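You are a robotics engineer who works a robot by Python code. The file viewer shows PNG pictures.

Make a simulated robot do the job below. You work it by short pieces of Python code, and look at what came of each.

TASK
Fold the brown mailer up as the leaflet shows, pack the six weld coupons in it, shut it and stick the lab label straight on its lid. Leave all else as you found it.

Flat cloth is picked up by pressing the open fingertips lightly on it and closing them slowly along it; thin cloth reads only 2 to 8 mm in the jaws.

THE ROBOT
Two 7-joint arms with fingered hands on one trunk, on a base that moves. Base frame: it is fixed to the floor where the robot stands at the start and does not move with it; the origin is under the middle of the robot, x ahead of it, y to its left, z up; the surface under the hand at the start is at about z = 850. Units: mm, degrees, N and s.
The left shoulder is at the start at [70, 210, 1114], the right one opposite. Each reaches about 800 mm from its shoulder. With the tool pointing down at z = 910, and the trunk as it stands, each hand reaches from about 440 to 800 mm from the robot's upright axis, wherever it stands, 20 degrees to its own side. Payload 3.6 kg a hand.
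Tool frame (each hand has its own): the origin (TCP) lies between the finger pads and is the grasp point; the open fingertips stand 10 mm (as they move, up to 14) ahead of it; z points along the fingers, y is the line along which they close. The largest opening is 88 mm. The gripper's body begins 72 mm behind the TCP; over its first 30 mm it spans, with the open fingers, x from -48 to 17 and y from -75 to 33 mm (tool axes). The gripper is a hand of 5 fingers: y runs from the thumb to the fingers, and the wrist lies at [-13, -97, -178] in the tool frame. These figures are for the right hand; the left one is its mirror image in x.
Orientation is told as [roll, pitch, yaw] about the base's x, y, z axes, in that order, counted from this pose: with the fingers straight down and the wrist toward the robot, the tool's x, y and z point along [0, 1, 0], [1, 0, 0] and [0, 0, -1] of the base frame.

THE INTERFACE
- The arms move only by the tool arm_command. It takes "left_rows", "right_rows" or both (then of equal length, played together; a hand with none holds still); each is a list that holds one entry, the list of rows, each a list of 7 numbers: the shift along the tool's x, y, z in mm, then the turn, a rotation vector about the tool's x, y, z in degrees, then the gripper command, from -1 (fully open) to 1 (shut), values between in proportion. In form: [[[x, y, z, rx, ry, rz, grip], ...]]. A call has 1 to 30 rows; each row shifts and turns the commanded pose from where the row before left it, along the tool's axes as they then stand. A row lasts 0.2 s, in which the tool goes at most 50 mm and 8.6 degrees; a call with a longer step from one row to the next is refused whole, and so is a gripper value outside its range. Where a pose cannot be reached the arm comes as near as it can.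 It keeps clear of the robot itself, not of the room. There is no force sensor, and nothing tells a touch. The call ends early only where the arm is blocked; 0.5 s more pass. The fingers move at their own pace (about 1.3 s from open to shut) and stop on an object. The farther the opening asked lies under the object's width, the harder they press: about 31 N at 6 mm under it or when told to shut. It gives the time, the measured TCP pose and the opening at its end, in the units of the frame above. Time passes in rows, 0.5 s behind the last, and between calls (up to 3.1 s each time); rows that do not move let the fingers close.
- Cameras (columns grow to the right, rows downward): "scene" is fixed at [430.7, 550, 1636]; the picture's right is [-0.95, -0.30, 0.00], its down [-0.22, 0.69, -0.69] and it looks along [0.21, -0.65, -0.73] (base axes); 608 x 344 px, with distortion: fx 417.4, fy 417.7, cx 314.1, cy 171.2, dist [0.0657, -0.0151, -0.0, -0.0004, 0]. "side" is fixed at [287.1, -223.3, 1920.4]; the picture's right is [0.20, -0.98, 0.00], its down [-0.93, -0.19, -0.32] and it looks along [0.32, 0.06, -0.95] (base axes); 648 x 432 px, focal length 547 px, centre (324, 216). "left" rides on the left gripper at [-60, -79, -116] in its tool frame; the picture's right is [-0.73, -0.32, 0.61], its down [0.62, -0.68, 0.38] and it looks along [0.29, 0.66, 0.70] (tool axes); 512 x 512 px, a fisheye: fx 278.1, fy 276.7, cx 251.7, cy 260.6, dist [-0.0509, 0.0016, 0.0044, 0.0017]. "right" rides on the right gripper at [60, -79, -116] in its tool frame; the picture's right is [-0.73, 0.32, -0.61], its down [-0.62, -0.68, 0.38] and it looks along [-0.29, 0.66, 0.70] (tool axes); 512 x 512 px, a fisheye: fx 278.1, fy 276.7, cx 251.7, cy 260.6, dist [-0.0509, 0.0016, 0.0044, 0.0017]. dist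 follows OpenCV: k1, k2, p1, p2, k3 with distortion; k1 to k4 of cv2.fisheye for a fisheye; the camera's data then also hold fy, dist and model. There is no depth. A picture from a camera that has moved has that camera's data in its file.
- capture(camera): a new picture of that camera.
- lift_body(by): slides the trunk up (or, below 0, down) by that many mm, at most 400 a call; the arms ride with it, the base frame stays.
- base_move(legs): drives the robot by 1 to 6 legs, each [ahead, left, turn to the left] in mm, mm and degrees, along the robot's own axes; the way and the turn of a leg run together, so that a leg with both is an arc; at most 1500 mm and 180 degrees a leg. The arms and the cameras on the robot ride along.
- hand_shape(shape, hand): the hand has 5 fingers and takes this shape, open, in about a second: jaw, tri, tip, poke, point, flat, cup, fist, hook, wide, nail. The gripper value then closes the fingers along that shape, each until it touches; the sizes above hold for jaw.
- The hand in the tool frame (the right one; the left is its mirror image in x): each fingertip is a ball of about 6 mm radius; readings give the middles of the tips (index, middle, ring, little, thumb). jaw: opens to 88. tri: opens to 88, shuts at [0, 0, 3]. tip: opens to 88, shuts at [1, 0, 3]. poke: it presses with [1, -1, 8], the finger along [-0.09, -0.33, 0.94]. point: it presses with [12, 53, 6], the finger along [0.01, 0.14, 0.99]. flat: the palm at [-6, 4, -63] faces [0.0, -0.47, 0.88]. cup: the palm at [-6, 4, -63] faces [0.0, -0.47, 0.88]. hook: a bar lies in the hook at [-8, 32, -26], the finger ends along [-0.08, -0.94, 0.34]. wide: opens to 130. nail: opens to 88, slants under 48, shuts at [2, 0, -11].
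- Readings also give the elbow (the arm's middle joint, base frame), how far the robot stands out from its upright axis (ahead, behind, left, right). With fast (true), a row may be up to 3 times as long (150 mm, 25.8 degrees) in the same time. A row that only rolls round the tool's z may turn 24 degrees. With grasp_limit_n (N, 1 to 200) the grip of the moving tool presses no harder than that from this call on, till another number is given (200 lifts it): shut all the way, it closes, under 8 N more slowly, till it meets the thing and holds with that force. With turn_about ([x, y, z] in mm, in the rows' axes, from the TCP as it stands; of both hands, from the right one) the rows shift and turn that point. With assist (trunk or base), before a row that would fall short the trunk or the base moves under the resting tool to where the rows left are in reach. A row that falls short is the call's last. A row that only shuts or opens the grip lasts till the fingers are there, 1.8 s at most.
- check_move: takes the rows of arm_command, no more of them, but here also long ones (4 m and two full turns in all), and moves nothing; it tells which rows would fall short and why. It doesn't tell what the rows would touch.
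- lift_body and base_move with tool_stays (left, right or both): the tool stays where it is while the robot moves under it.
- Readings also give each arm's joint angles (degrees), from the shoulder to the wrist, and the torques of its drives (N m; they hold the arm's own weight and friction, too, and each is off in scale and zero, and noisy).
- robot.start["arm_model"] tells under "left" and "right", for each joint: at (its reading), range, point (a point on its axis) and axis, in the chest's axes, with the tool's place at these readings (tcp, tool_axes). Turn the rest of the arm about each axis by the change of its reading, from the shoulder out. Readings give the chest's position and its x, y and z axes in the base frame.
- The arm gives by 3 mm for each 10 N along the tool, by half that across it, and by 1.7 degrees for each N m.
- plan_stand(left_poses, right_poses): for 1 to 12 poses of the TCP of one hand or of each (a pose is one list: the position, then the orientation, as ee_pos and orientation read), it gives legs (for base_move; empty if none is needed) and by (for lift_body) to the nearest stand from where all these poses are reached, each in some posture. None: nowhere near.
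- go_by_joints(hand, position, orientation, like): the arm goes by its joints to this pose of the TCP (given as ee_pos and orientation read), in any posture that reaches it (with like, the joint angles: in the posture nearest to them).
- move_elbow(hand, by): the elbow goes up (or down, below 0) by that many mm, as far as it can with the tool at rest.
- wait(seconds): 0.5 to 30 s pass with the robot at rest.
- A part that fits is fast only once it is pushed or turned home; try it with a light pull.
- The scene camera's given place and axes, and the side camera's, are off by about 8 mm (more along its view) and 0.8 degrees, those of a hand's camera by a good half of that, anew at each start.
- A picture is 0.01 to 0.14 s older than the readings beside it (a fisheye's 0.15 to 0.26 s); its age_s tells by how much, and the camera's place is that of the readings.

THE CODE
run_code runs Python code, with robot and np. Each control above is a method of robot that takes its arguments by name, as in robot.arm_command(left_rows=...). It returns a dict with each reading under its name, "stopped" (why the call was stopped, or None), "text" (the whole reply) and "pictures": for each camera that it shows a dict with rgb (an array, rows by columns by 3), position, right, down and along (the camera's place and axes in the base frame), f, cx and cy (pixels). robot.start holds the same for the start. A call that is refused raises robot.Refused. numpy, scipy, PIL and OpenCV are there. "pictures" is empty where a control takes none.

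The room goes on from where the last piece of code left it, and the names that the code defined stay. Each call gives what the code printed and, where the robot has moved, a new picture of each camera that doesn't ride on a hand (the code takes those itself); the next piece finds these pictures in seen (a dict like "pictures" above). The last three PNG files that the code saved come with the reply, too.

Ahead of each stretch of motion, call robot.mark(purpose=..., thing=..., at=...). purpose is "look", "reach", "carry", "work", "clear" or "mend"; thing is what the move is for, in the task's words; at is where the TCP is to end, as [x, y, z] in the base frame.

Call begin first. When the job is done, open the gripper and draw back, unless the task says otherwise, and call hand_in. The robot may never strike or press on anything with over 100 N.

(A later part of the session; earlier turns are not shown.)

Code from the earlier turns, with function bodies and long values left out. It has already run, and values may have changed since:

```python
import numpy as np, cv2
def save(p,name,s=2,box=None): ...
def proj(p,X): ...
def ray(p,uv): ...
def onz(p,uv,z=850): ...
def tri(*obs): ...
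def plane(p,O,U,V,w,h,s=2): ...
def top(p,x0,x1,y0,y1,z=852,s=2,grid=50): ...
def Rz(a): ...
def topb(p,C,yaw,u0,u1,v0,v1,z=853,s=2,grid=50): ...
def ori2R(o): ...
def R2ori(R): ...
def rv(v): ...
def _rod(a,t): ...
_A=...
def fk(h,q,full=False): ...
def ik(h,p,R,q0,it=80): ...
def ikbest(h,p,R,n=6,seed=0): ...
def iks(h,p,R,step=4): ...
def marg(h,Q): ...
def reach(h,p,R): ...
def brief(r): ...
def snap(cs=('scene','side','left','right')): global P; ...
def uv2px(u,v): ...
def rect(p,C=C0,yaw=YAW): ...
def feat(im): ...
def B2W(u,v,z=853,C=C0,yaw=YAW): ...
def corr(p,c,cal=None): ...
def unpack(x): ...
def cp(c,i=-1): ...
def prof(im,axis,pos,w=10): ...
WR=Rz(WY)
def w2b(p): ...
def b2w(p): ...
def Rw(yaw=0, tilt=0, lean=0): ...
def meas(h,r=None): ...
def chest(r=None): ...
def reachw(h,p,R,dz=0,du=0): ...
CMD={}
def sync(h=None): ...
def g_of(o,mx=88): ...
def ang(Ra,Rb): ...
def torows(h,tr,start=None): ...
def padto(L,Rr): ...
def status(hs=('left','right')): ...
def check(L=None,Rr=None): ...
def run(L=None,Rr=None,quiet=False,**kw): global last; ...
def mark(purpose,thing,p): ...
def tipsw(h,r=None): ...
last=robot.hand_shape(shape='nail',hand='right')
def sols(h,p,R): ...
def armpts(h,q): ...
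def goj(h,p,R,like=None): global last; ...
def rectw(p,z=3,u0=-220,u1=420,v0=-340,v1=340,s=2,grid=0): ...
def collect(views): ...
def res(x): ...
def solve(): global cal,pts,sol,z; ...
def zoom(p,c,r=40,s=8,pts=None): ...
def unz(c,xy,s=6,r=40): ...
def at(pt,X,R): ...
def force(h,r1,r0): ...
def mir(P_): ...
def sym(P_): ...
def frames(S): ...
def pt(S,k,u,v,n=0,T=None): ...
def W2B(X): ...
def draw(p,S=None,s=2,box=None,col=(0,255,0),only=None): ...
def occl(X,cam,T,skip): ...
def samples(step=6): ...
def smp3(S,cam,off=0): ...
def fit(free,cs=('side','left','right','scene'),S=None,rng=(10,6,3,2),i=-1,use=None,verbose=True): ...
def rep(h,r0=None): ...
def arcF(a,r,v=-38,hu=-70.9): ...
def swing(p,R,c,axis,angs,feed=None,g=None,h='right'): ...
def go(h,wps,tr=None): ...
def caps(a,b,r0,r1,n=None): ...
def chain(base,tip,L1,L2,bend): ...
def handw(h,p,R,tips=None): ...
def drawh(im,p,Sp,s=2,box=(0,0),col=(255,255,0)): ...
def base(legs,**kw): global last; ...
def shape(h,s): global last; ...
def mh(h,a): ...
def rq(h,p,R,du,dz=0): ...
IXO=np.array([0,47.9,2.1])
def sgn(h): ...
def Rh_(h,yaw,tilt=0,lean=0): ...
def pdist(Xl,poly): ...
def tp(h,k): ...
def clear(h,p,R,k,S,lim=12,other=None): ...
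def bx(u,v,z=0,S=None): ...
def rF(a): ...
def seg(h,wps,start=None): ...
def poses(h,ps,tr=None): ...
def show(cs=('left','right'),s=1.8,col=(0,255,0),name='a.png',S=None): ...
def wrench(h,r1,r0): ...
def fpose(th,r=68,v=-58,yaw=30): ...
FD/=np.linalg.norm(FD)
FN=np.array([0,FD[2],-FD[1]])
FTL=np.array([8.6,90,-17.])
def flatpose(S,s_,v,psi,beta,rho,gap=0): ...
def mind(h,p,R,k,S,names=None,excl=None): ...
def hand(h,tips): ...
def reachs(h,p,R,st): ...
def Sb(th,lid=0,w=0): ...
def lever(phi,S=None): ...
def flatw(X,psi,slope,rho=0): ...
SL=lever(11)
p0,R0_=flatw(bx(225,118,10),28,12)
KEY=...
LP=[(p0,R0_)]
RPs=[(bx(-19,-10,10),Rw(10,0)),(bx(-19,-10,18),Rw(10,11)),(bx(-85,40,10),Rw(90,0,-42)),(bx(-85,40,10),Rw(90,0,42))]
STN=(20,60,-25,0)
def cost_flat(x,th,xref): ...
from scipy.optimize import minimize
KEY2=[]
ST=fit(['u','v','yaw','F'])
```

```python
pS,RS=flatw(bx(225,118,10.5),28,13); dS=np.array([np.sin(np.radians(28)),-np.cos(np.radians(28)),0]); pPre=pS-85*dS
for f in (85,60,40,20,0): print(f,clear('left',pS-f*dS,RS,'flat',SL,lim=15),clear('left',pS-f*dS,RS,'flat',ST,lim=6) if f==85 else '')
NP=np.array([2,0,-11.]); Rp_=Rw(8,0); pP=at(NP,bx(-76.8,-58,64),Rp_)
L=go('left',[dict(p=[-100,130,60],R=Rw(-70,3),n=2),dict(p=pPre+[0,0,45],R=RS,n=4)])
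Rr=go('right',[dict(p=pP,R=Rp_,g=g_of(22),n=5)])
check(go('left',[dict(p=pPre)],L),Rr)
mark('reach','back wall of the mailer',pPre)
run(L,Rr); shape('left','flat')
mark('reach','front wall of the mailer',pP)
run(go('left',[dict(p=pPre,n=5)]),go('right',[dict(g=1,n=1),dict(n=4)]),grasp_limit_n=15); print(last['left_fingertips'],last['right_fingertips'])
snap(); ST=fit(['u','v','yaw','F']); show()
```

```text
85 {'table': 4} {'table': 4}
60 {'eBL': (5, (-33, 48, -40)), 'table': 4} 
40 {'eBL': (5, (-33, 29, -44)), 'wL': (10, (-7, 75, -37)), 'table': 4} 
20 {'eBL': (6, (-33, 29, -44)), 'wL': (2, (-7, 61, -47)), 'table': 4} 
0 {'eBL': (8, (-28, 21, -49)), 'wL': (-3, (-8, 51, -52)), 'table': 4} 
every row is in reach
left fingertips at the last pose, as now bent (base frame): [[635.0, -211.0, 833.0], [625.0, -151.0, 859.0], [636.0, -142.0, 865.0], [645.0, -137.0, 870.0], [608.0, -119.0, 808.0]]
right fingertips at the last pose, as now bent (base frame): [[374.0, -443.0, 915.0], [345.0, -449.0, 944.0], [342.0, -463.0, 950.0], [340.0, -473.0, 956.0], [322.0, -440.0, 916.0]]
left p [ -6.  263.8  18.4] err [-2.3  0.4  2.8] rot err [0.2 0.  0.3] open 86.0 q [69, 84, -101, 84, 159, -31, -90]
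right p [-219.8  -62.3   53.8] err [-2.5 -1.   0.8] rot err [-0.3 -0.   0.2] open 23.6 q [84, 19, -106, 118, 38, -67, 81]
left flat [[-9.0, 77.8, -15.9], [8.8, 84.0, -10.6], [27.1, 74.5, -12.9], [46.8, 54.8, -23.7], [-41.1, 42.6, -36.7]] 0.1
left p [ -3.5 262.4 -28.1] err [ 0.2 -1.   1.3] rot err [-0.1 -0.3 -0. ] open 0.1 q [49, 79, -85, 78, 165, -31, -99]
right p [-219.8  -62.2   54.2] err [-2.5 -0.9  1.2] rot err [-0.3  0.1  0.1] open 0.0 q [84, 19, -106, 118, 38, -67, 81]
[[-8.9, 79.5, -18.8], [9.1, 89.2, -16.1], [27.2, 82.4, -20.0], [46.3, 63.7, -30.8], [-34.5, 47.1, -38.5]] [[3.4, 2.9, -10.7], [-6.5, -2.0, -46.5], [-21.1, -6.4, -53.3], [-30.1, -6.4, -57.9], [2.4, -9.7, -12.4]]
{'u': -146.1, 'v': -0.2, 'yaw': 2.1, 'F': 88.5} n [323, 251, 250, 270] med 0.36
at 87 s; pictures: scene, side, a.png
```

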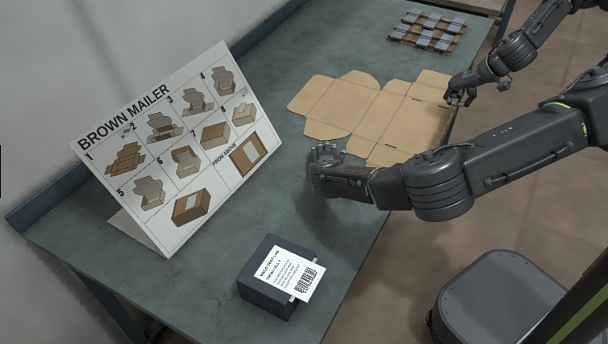

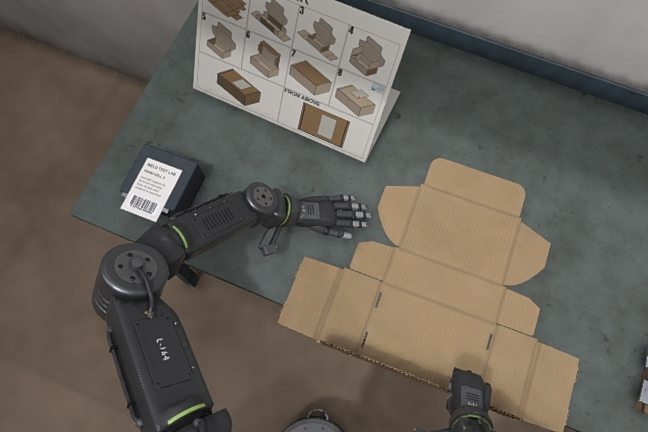

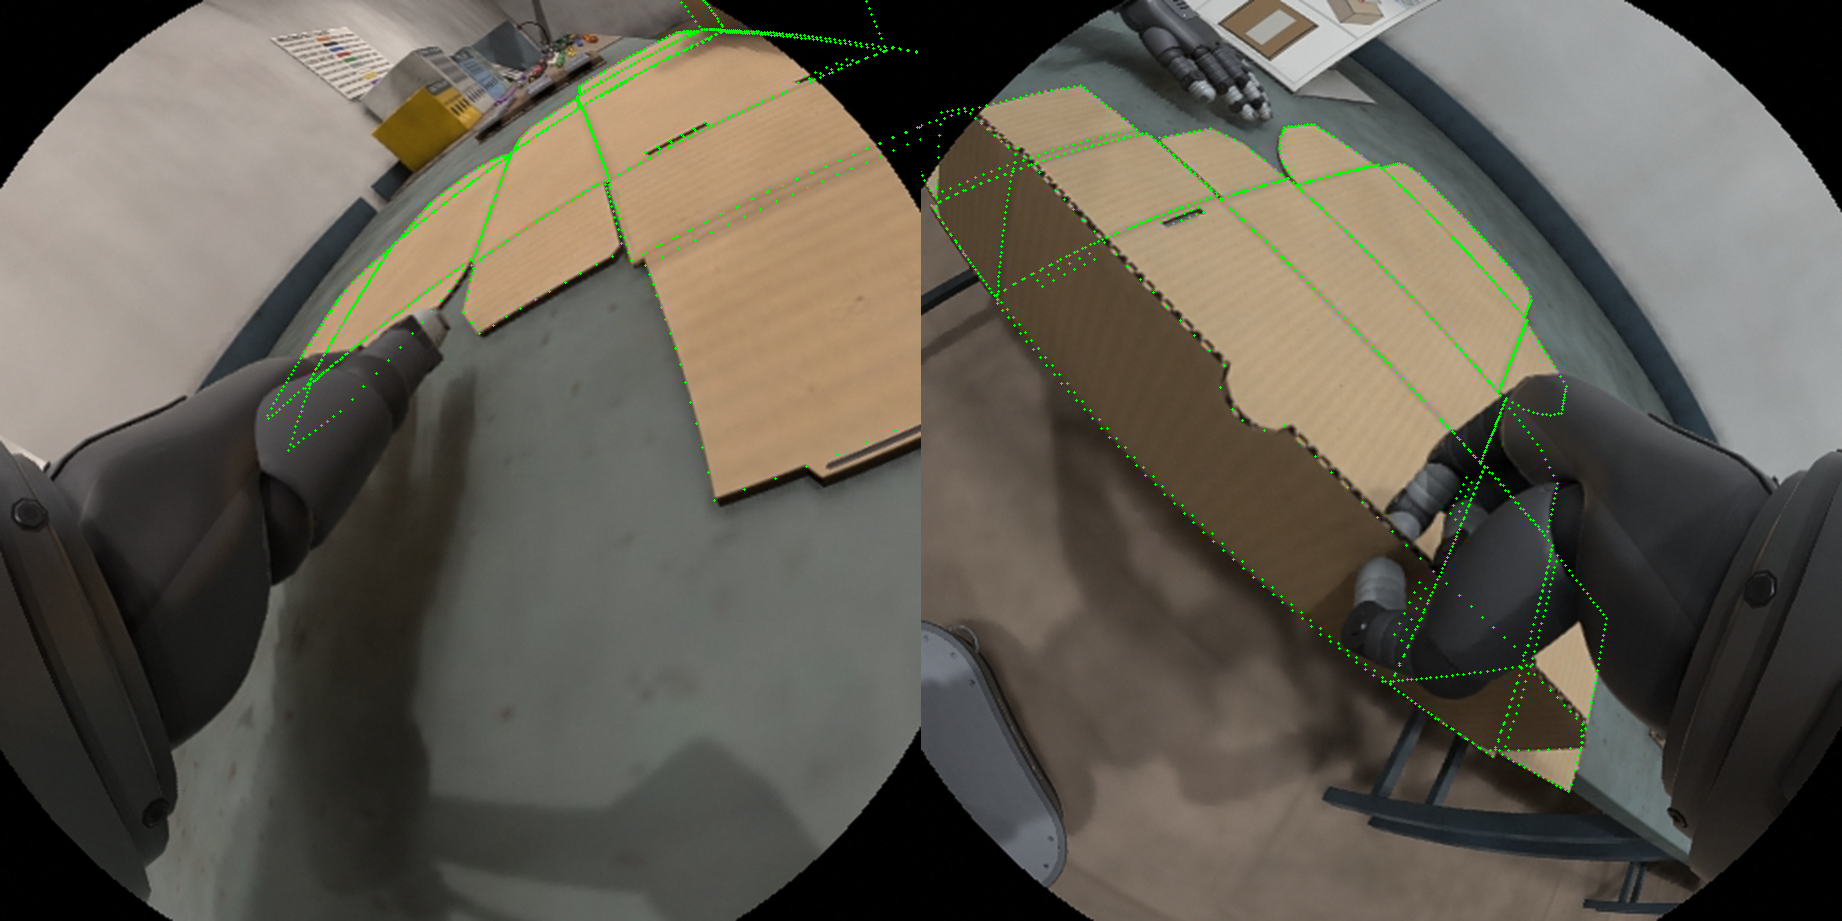

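```python
def leftsweep(keys,tr=None,per=11):
    out=tr or []
    for k in keys:
        p,R=flatpose(Sb(k[0]),*k[1:]); out=go('left',[dict(p=p,R=R,v=22,w=7)],out)
    return out
pS,RS=flatw(bx(225,118,10.5),28,13)
L=leftsweep(KEY2,go('left',[dict(p=pS,R=RS,v=25)])); print(len(L)); check(L)
for k in [None]+KEY2:
    p,R=(pS,RS) if k is None else flatpose(Sb(k[0]),*k[1:]); Q=sols('left',p,R); m=marg('left',Q); Q=Q[(m>3)&(np.abs(Q[:,2])>25)]
    print(None if k is None else k[0],[q.round(0).astype(int).tolist() for q in Q[Q[:,5]<0][::max(1,len(Q)//8)]])
```

```text
32
left hand would fall short: row 13, 14, 15, 16 (row 13: joint 6, 7 at its end (1 is at the shoulder); short by 24.0 mm and 12.0 degrees; another posture of the arm reaches the last pose; with assist the robot looks for a place from which the rows are in reach)
left fingertips at the last pose, as now bent (base frame): [[477.0, -305.0, 928.0], [457.0, -312.0, 931.0], [444.0, -305.0, 944.0], [435.0, -287.0, 965.0], [508.0, -273.0, 931.0]]
None [[92, 62, -142, 74, -152, -27, -123], [49, 69, -78, 74, 146, -28, -81], [33, 66, -54, 74, 128, -33, -71], [20, 60, -30, 74, 110, -41, -63]]
22 [[86, 68, -134, 79, -130, -29, -168], [70, 72, -110, 79, -149, -24, -156], [21, 67, -42, 79, 150, -24, -112], [14, 20, 30, 79, 69, -72, -90]]
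35 [[60, 71, -98, 75, -154, -36, -168], [16, 62, -30, 75, 153, -36, -134]]
55 [[35, 57, -46, 56, 161, -65, -154], [29, 53, -30, 56, 148, -68, -148]]
75 [[94, 64, -142, 72, -143, -63, 141], [85, 67, -126, 72, -153, -60, 146]]
95 [[104, 71, -142, 86, -157, -53, 125], [22, 70, -34, 86, 155, -53, 158]]
115 [[-63, 102, 26, 99, -157, -46, 100]]
134 []
at 87 s; pictures: scene, side
```

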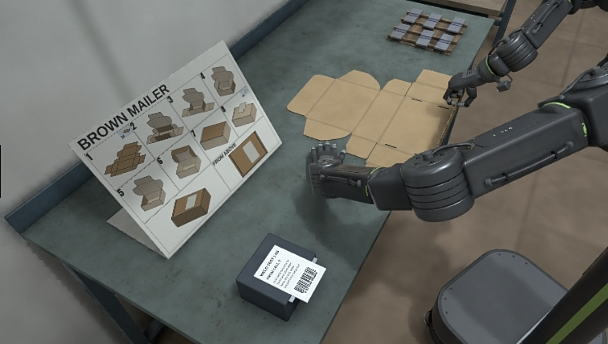

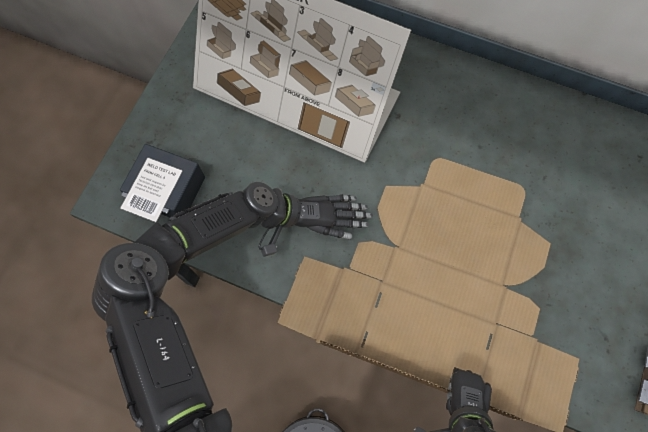

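```python
def track(h,tr,q0,st=None):
    """follow poses, choosing the nearest solution with a pull toward joint middles"""
    c,A=chest(); q=np.array(q0,float); out=[]; rg=_A[h][5]
    for p,R,*_ in tr:
        Q=iks(h,A.T@(w2b(p)-c),A.T@WR@R,3)
        if len(Q)==0: out.append(None); continue
        m=marg(h,Q); cst=np.abs(Q-q).max(1)+np.maximum(0,20-m)*1.0+1e3*(m<0); j=cst.argmin(); out.append((Q[j].round(0).astype(int).tolist(),int(m[j]),int(np.abs(Q[j]-q).max()))); q=Q[j]
    return out
o=track('left',L,[49,79,-85,78,-15,31,81])
for x in o[::3]+[o[-1]]: print(x)
q0=np.array(last['left_joint angles'])
pU=pPre+[0,10,70]
Q=sols('left',pU,RS); qa=Q[np.abs(Q-q0).max(1).argmin()]; qb=Q[np.abs(Q-[60,70,-85,78,-15,31,81]).max(1).argmin()]; print(qa.round(),qb.round())
c,A=chest()
for t in np.linspace(0,1,7):
    p,R=fk('left',qa+(qb-qa)*t); H=handw('left',b2w(c+A@p),WR.T@A@R,tp('left','flat')); print(round(t,2),(H[:,2]-H[:,3]).min().round(),H[:,0].max().round())
```

```text
([51, 76, -86, 77, -19, 30, 85], 51, 3)
([61, 69, -95, 74, -21, 26, 90], 52, 3)
([42, 72, -71, 79, -13, 22, 63], 59, 9)
([26, 69, -50, 77, -10, 30, 41], 51, 6)
([36, 66, -59, 66, -4, 48, 25], 32, 7)
([46, 63, -68, 59, -3, 62, 13], 18, 4)
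([40, 66, -59, 68, -8, 59, -2], 22, 4)
([33, 69, -50, 76, -13, 56, -15], 24, 3)
([26, 72, -41, 86, -21, 52, -25], 28, 3)
([9, 75, -26, 96, -20, 47, -42], 34, 6)
([-15, 73, -5, 106, -20, 43, -62], 38, 9)
([-21, 71, 1, 108, -22, 43, -68], 35, 6)
[ 62.  86. -90.  85. 153. -34. -84.] [ 51.  86. -78.  85. -29.  34.  97.]
0.0 75.0 62.0
0.17 45.0 98.0
0.33 65.0 137.0
0.5 99.0 153.0
0.67 111.0 139.0
0.83 114.0 103.0
1.0 75.0 62.0
at 87 s; pictures: none, as the robot has not moved
```

```python
mark('reach','back wall of the mailer',pPre)
run(go('left',[dict(p=pU,n=2)]),quiet=True)
goj('left',pU,RS,qb); sync('left')
dS=Rz(ST['yaw'])@dS; pPre=pS-85*dS
pr0,Rr0=CMD['right']
Rr=swing(pr0,Rr0,np.array([-191,0,0.]),[0,-1,0],[1,3,6,9,12],feed=[[0,0,-f] for f in (1,1.5,1.5,1.5,1.5)])
mark('work','back wall of the mailer',Rr[-1][0])
run(go('left',[dict(p=pPre+[0,0,15],R=RS,n=3),dict(p=pPre,n=2)]),Rr)
snap()
for ph in (4,10):
    S=lever(ph); S['B']=-2; S=fit(['u','v','yaw','z','pitch','roll','F','B','lid'],S=S,rng=(25,15,10,6,3,2))
show(S=S); check(leftsweep(KEY2,go('left',[dict(p=pS,R=RS,v=25)])))
```

```text
None
left p [ -3.7 273.   40.3] err [ 0.1 -0.4 -0.3] rot err [-0.1 -0.   0.2] open 80.7 q [57, 86, -85, 85, -27, 34, 96]
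right p [-219.5  -62.3   54. ] err [-2.2 -0.9  1. ] rot err [-0.3  0.1  0.1] open 0.0 q [84, 19, -106, 118, 38, -67, 81]
left p [-13.9 267.8 -28.9] err [ 0.4 -0.3  0.5] rot err [-0.2 -0.  -0.3] open 80.7 q [48, 80, -85, 79, -13, 31, 78]
right p [-228.9  -62.8   48. ] err [-1.5 -1.5  3.1] rot err [-0.2  0.2 -0.3] open 0.0 q [78, 22, -110, 125, 16, -72, 89]
{'u': -149.3, 'v': 0.5, 'yaw': 2.9, 'z': 6.8, 'pitch': -10.2, 'roll': -0.6, 'F': 88.1, 'B': -2.6, 'lid': -0.3} n [351, 291, 221, 277] med 0.43
{'u': -149.3, 'v': 0.6, 'yaw': 2.9, 'z': 6.8, 'pitch': -10.2, 'roll': -0.6, 'F': 88.1, 'B': -2.6, 'lid': -0.3} n [350, 294, 225, 274] med 0.4
every row is in reach
left fingertips at the last pose, as now bent (base frame): [[476.0, -303.0, 925.0], [458.0, -311.0, 931.0], [445.0, -304.0, 944.0], [436.0, -285.0, 964.0], [509.0, -272.0, 931.0]]
at 93 s; pictures: scene, side, a.png
```

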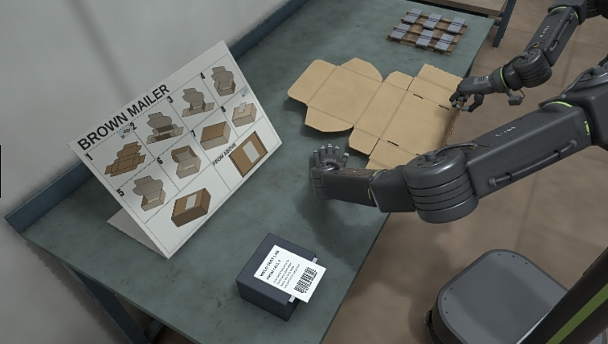

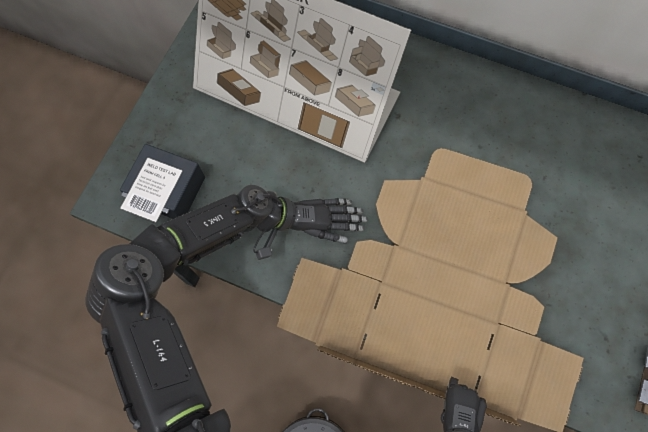

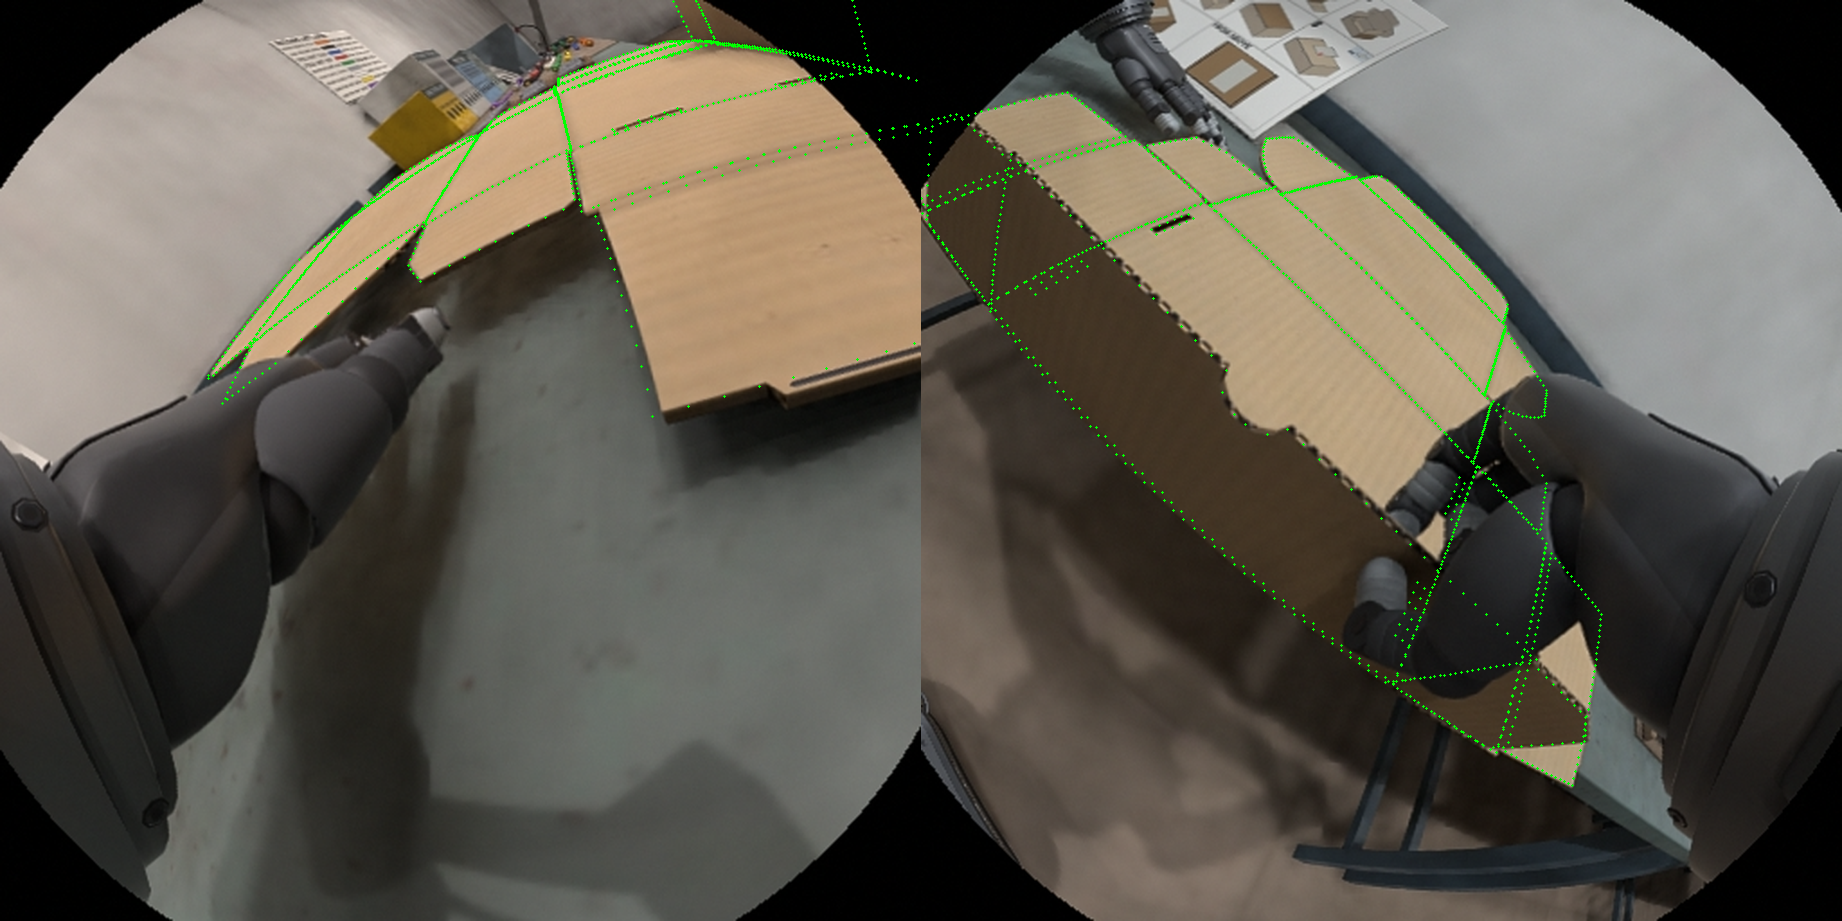

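```python
SLv=S; ST.update(u=-148.7,v=0.5,yaw=2.9,F=89.5)
pS,RS=flatw(bx(225,120,10),30,13); dS=np.array([np.sin(np.radians(30)),-np.cos(np.radians(30)),0])
for f in (60,40,20,0): print(f,clear('left',pS-f*dS,RS,'flat',SLv,lim=15))
mark('reach','back wall of the mailer',pS)
run(go('left',[dict(p=pS,R=RS,v=22)]),quiet=True)
RH=Rw(42,0); pH=at(IXO,bx(35,45,2.5+6-6),RH)
p,R=CMD['right']
Rr=go('right',[dict(p=p+[2,0,4],g=g_of(30),n=1),dict(n=2),dict(p=p+[8,0,45],g=g_of(45),n=2),dict(p=pH+[-25,-15,100],R=Rw(30,0),g=-1,n=4),dict(p=pH+[0,0,45],R=RH,n=2),dict(p=pH+[0,0,20],n=2),dict(p=pH,n=4)])
Sm=lever(8)
for x in Rr[4:12]: print(clear('right',x[0],x[1],'nail88',Sm,lim=10))
for th in (100,115,122): print(th,clear('right',pH+[0,0,5],RH,'nail88',Sb(th,10,0),lim=25))
check(None,Rr)
```

```text
60 {'eBL': (3, (-33, 48, -40)), 'table': 4}
40 {'eBL': (2, (-33, 36, -43)), 'wL': (7, (-7, 75, -37)), 'table': 4}
20 {'eBL': (2, (-33, 30, -44)), 'wL': (-3, (-7, 66, -44)), 'table': 4}
0 {'eBL': (5, (-31, 25, -46)), 'wL': (-8, (-8, 51, -52)), 'table': 4}
{}
{}
{}
{}
{}
{}
{}
{}
100 {'floor': (-2, (0, -50, 2)), 'B': (19, (-37, 16, -63)), 'lid': (17, (-37, 14, -70)), 'table': 0}
115 {'floor': (-2, (0, -50, 2)), 'B': (0, (-36, 18, -57)), 'lid': (-19, (-12, -97, -178)), 'tuck': (-21, (-12, -97, -178)), 'wR': (13, (-12, -97, -178)), 'table': 0}
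122 {'floor': (-2, (0, -50, 2)), 'B': (-8, (-36, 18, -57)), 'lid': (-37, (-12, -97, -178)), 'tuck': (-45, (-12, -97, -178)), 'wR': (7, (-12, -97, -178)), 'table': 0}
every row is in reach
right fingertips at the last pose, as now bent (base frame): [[428.0, -375.0, 867.0], [431.0, -387.0, 905.0], [435.0, -400.0, 911.0], [440.0, -409.0, 916.0], [419.0, -383.0, 868.0]]
at 94 s; pictures: scene, side
```

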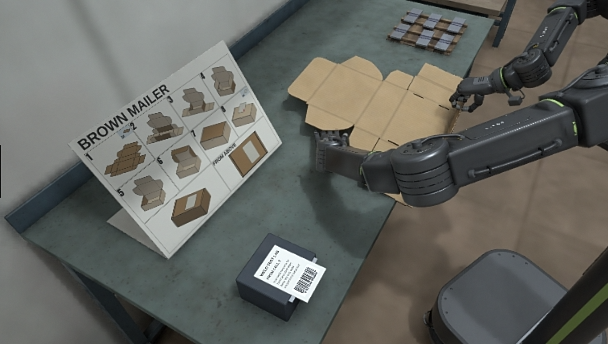

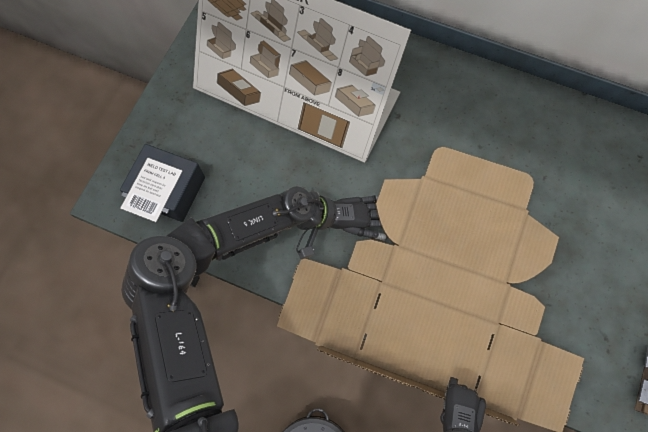

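```python
RH=Rw(17,-1.5); pH=at(IXO,bx(35,58,2.5+6-6),RH)
for th in (100,108,115): print(th,clear('right',pH+[0,0,5],RH,'nail88',Sb(th,10,0),lim=25))
p,R=CMD['right']
Rr=go('right',[dict(p=p+[2,0,4],g=g_of(30),n=1),dict(n=2),dict(p=p+[8,0,45],g=g_of(45),n=2),dict(p=pH+[-15,-30,100],R=Rw(15,0),g=-1,n=3),dict(p=pH+[0,0,55],R=RH,n=2),dict(p=pH+[0,0,22],n=2),dict(p=pH,n=4)])
for x in Rr[4:12]: print(clear('right',x[0],x[1],'nail88',Sm,lim=10),end=' ')
check(None,Rr)
mark('reach','floor of the mailer',pH)
run(None,Rr,grasp_limit_n=200); rep('right')
snap(); S=dict(ST); S.update(B=10,wL=3); S=fit(['u','v','yaw','z','pitch','roll','F','B','lid','wL'],S=S,rng=(25,15,10,6,3,2)); show(S=S)
```

```text
100 {'floor': (-1, (0, 47, 2)), 'F': (8, (0, -50, 1)), 'B': (25, (4, 53, -14)), 'table': 1}
108 {'floor': (-1, (0, 47, 2)), 'F': (8, (0, -50, 1)), 'B': (18, (6, 47, -35)), 'lid': (19, (-29, 14, -67)), 'table': 1}
115 {'floor': (-1, (0, 47, 2)), 'F': (8, (0, -50, 1)), 'B': (11, (6, 47, -35)), 'lid': (7, (-29, 14, -67)), 'tuck': (0, (-12, -97, -177)), 'table': 1}
{} {} {} {} {} {} {} {'floor': (5, (0, 47, 2))} every row is in reach
right fingertips at the last pose, as now bent (base frame): [[426.0, -343.0, 868.0], [424.0, -355.0, 906.0], [423.0, -369.0, 912.0], [424.0, -379.0, 917.0], [414.0, -346.0, 869.0]]
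left p [ 20.8 200.2 -30. ] err [-0.4  1.3 -0.1] rot err [ 0.   0.1 -0.2] open 0.0 q [57, 72, -90, 78, -25, 24, 94]
right p [-161.9   45.7    9.8] err [ 0.5 -0.6  3.9] rot err [ 0.2 -0.2 -0.2] open 87.5 q [74, -1, -103, 92, 40, -61, 68]
right tips [[-113.8, 59.4, 8.0], [-209.5, 31.3, 9.9]] F None
{'u': -149.0, 'v': 0.5, 'yaw': 2.5, 'z': 1.1, 'pitch': -0.5, 'roll': -0.2, 'F': 90.5, 'B': 9.4, 'lid': 1.3, 'wL': 14.4} n [337, 214, 237, 240] med 0.37
at 98 s; pictures: scene, side, a.png
```

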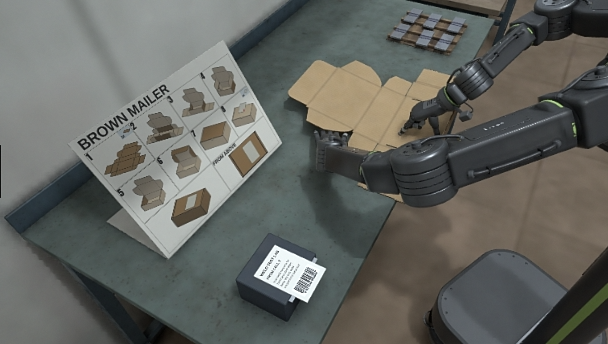

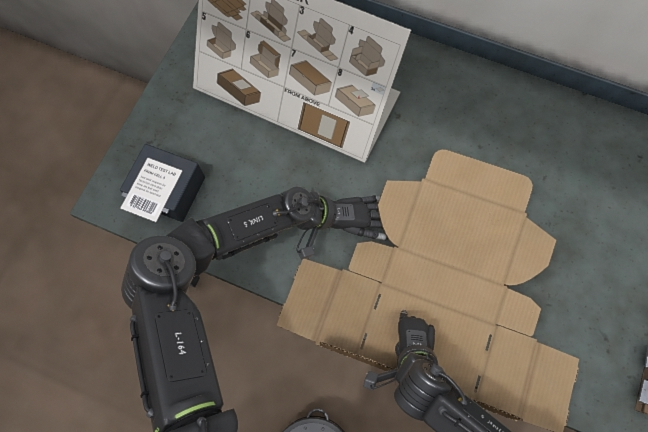

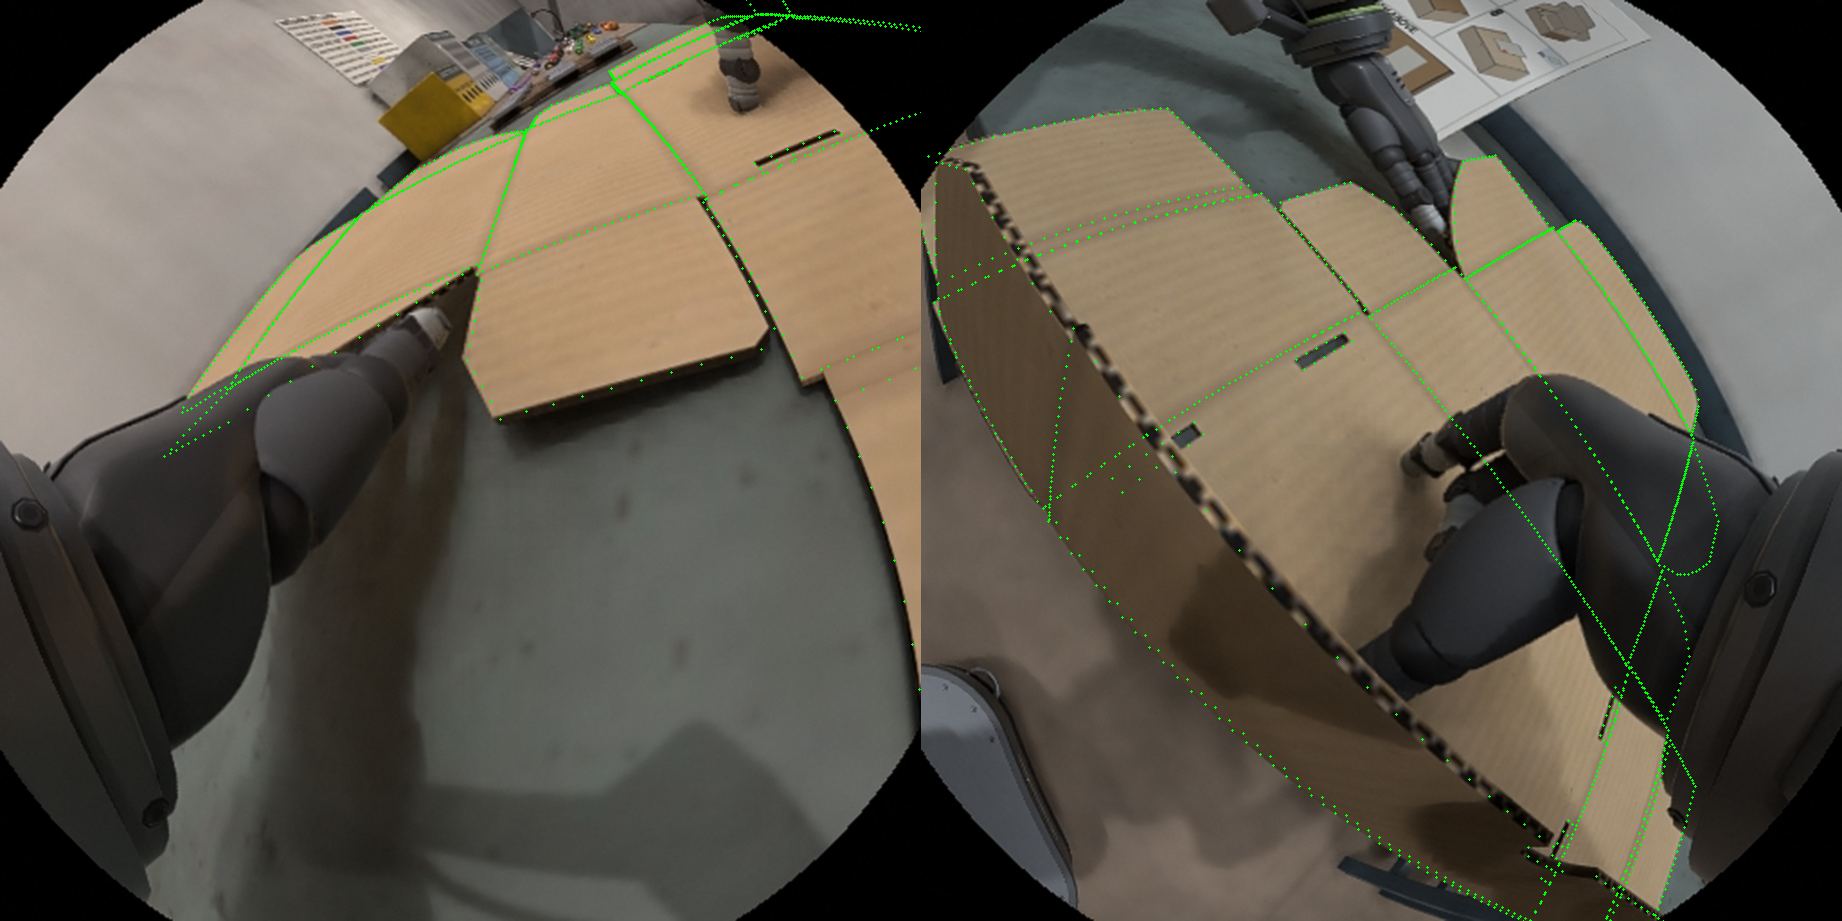

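```python
ST.update(u=-149,v=.5,yaw=2.5,F=90.3)
L=leftsweep([(22,143,108,21,-8,0),(35,136,100,12,0,0),(55,125,92,0,15,-9)])
mark('work','back wall of the mailer',L[-1][0])
lf=last; run(L); rep('left',lf); print(last['left_fingertips'])
snap(); S=dict(ST); S.update(B=48,wL=8,lid=8); S=fit(['u','v','yaw','pitch','z','B','lid','wL','eBL'],S=S,rng=(25,15,10,6,3,2)); show(S=S)
```

```text
left p [ 47.5 156.   44.6] err [-0.6  0.2  1. ] rot err [-0.   0.2 -0.2] open 0.0 q [37, 60, -53, 58, -14, 63, 23]
right p [-162.3   45.1    9.6] err [ 0.1 -1.1  3.7] rot err [ 0.2 -0.2 -0.3] open 83.0 q [74, -1, -103, 92, 40, -61, 68]
left tips [[-5.3, 109.7, 82.7], [-19.7, 146.5, 61.3]] F [-5.2  1.   1.3]
[[-8.6, 77.5, -17.8], [9.4, 90.1, -16.5], [27.2, 82.4, -20.0], [46.3, 63.7, -30.8], [-34.5, 47.1, -38.5]]
{'u': -154.2, 'v': -0.9, 'yaw': 0.8, 'pitch': -0.0, 'z': -0.0, 'B': 50.9, 'lid': 8.3, 'wL': 5.8, 'eBL': 0.2} n [290, 25, 207, 210] med 0.36
at 101 s; pictures: scene, side, a.png
```

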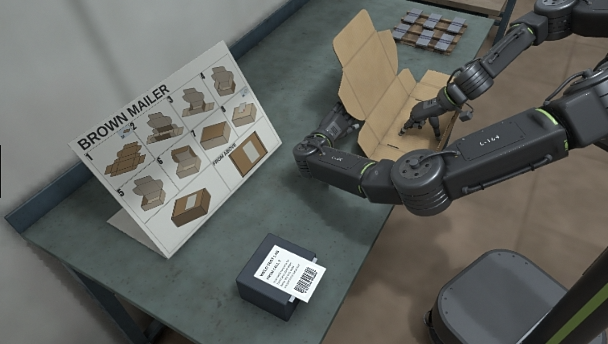

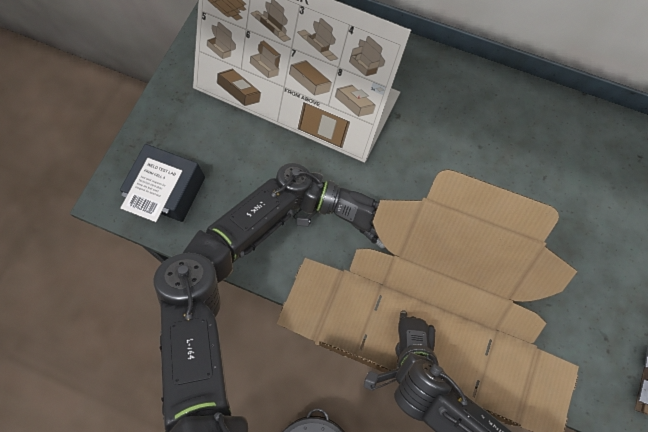

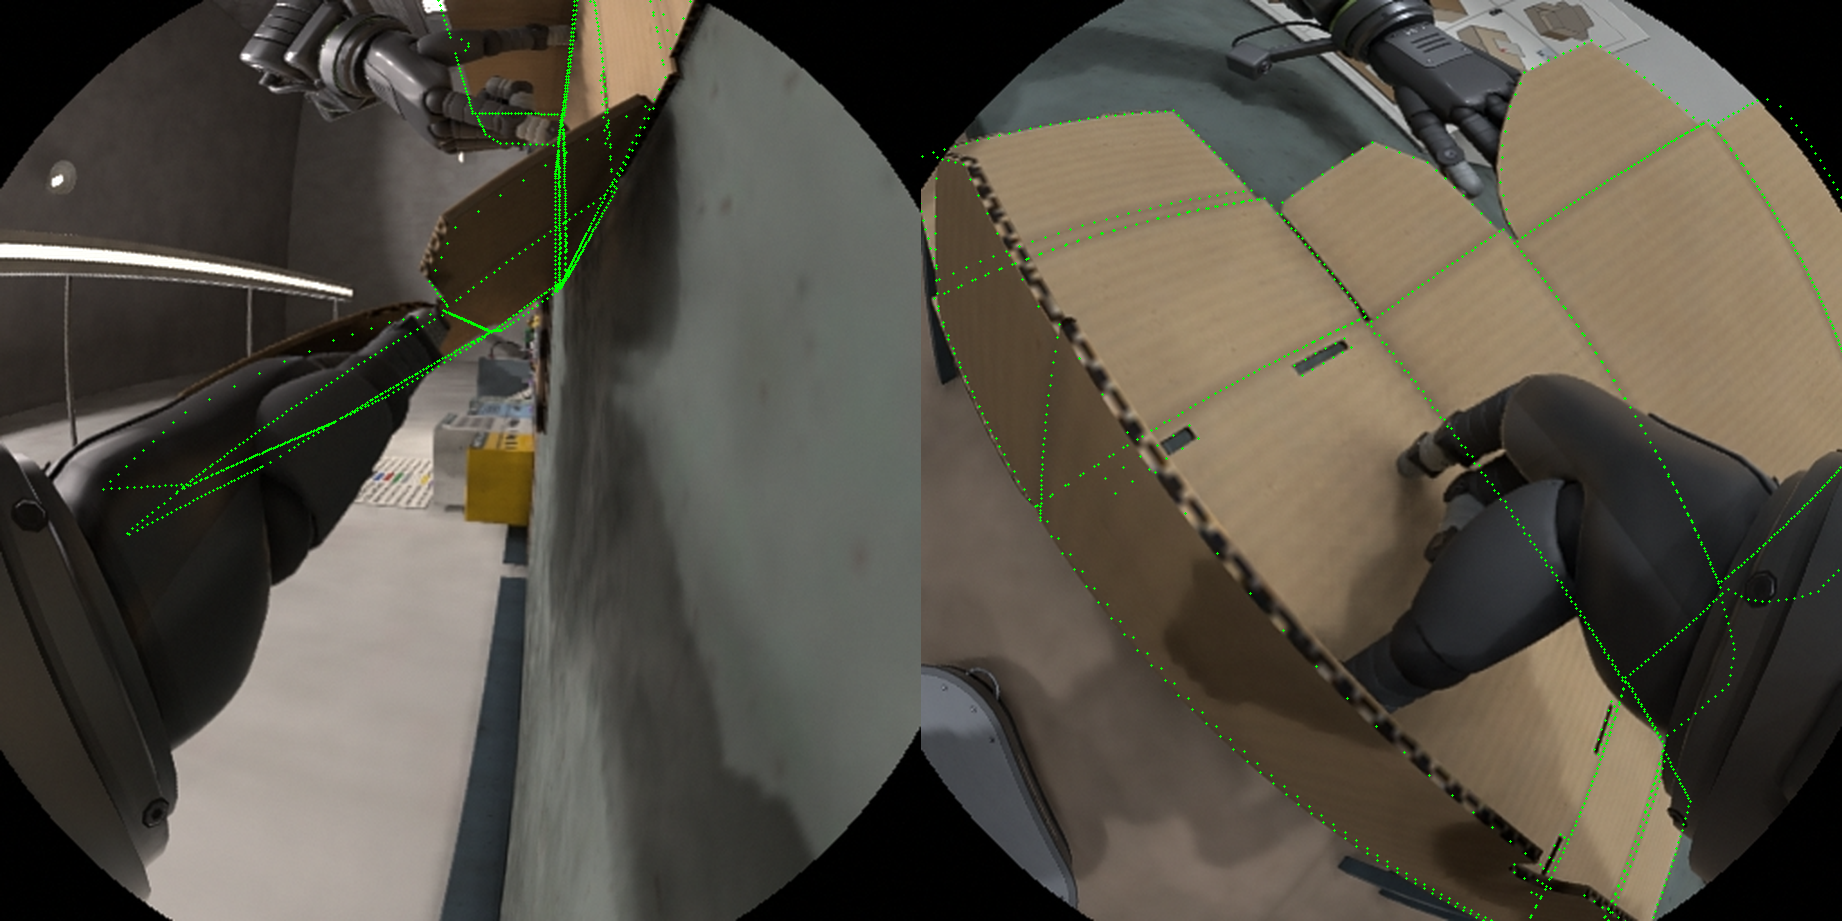

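```python
ST.update(u=-154.2,v=-.9,yaw=.8)
Tl=frames(S)['lid']; print('tip on lid',((tipsw('left')-Tl[1])@Tl[0]-[76.8,0,0]).round(1))
def bpose(th,s_=122,v=92):
    psi=np.interp(th,[51,75,95,134],[0,-8,-14,-15]); beta=np.interp(th,[51,75,95,134],[10,14,18,24]); rho=np.interp(th,[51,75,95,134],[-12,0,8,12])
    return flatpose(Sb(th,np.interp(th,[51,134],[8.3,13])),s_,v,psi,beta,rho,gap=-1.5)
print(bpose(51)[0],CMD['left'][0],ang(bpose(51)[1],CMD['left'][1]))
L=go('left',[dict(n=1)]+[dict(p=bpose(a)[0],R=bpose(a)[1],v=20,w=7) for a in (59,67,75,83,91,99,106)])
RH2=Rw(17,-3.5); p,R=CMD['right']; Rr=go('right',[dict(p=at(IXO,p+R@IXO+[0,0,-3],RH2),R=RH2,n=2)])
for a in (60,83,106): print(a,clear('left',*bpose(a),'flat',Sb(a,10,3),lim=8),clear('right',*meas('right'),'nail88',Sb(a,11),lim=20))
check(L,Rr)
```

```text
tip on lid [[108.5 108.4 -10.4]
 [127.5  97.7  -7.1]
 [144.5 105.4 -13.7]
 [162.5 126.1 -22.4]
 [ 83.  145.4  -9.4]]
[ 43.63146444 154.73261276  45.38511474] [ 48.15673229 155.8696837   43.6279224 ] 4.133488083405846
60 {'lid': (-3, (-9, 79, -25)), 'eBL': (6, (-33, 47, -40)), 'wL': (-8, (-7, 57, -50))} {'floor': (-2, (0, 47, 2)), 'F': (13, (0, -49, 1)), 'table': 0}
83 {'lid': (-1, (8, 89, -17)), 'wL': (-5, (-7, 75, -37))} {'floor': (-2, (0, 47, 2)), 'F': (13, (0, -49, 1)), 'table': 0}
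106 {'lid': (-2, (8, 89, -16)), 'wL': (-2, (-7, 75, -37))} {'floor': (-2, (0, 47, 2)), 'F': (13, (0, -49, 1)), 'B': (17, (6, 47, -35)), 'lid': (19, (-30, 14, -67)), 'table': 0}
every row is in reach
left fingertips at the last pose, as now bent (base frame): [[497.0, -303.0, 962.0], [479.0, -311.0, 969.0], [472.0, -306.0, 987.0], [468.0, -288.0, 1010.0], [523.0, -266.0, 953.0]]
right fingertips at the last pose, as now bent (base frame): [[473.0, -342.0, 851.0], [423.0, -355.0, 896.0], [422.0, -369.0, 903.0], [422.0, -378.0, 908.0], [374.0, -352.0, 858.0]]
at 101 s; pictures: scene, side
```

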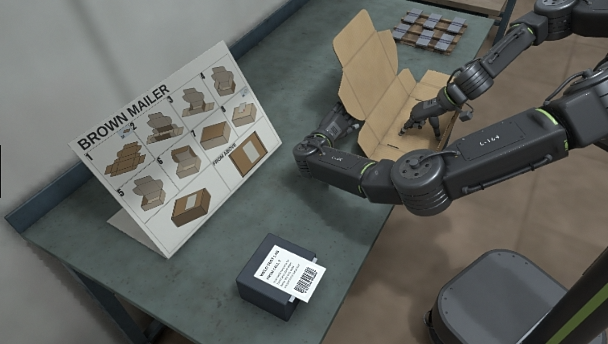

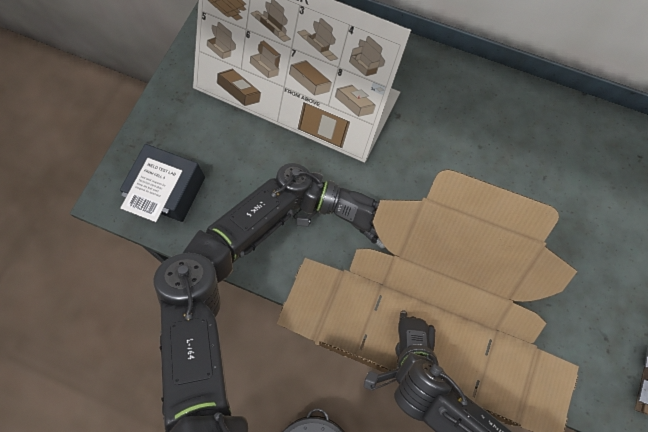

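```python
mark('work','back wall of the mailer',bpose(106)[0])
run(go('left',[dict(n=1)]+[dict(p=bpose(a)[0],R=bpose(a)[1],v=20,w=7) for a in (59,67,75,83)]),Rr)
snap(); S=dict(ST); S.update(B=80,wL=4,lid=10); S=fit(['u','v','yaw','pitch','z','B','lid','wL'],S=S,cs=('side','right','scene'),rng=(25,15,10,6,3,2))
if S['u']>-160:
    ST.update(u=S['u'],v=S['v'],yaw=S['yaw'])
    run(go('left',[dict(p=bpose(a)[0],R=bpose(a)[1],v=20,w=7) for a in (91,99,106)]))
    snap(); S.update(B=104,lid=11); S=fit(['u','v','yaw','pitch','z','B','lid','wL'],S=S,cs=('side','right','scene'),rng=(25,15,10,6,3,2))
show(S=S)
```

```text
left p [  8.1 148.3 132.3] err [-0.3  1.7  1. ] rot err [ 0.3  0.2 -0.1] open 0.0 q [18, 75, -37, 90, -10, 46, -24]
right p [-161.9   46.8    9.9] err [0.4 0.5 5.4] rot err [ 0.3 -1.4  0. ] open 82.8 q [72, -1, -100, 90, 40, -62, 64]
{'u': -154.6, 'v': -0.6, 'yaw': 0.8, 'pitch': 0.2, 'z': 1.3, 'B': 84.5, 'lid': 7.4, 'wL': 6.3} n [280, 177, 197] med 0.37
left p [-51.9 139.2 166.3] err [0.  0.3 1. ] rot err [ 0.2  0.4 -0.1] open 0.0 q [-5, 87, -24, 106, 11, 40, -71]
right p [-161.2   47.2    9.8] err [1.1 1.  5.3] rot err [ 0.3 -1.4  0.1] open 86.9 q [72, -1, -100, 90, 40, -62, 64]
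{'u': -154.6, 'v': -0.5, 'yaw': 1.1, 'pitch': 0.1, 'z': 0.9, 'B': 108.2, 'lid': 7.6, 'wL': 7.5} n [140, 155, 139] med 0.36
at 105 s; pictures: scene, side, a.png
```

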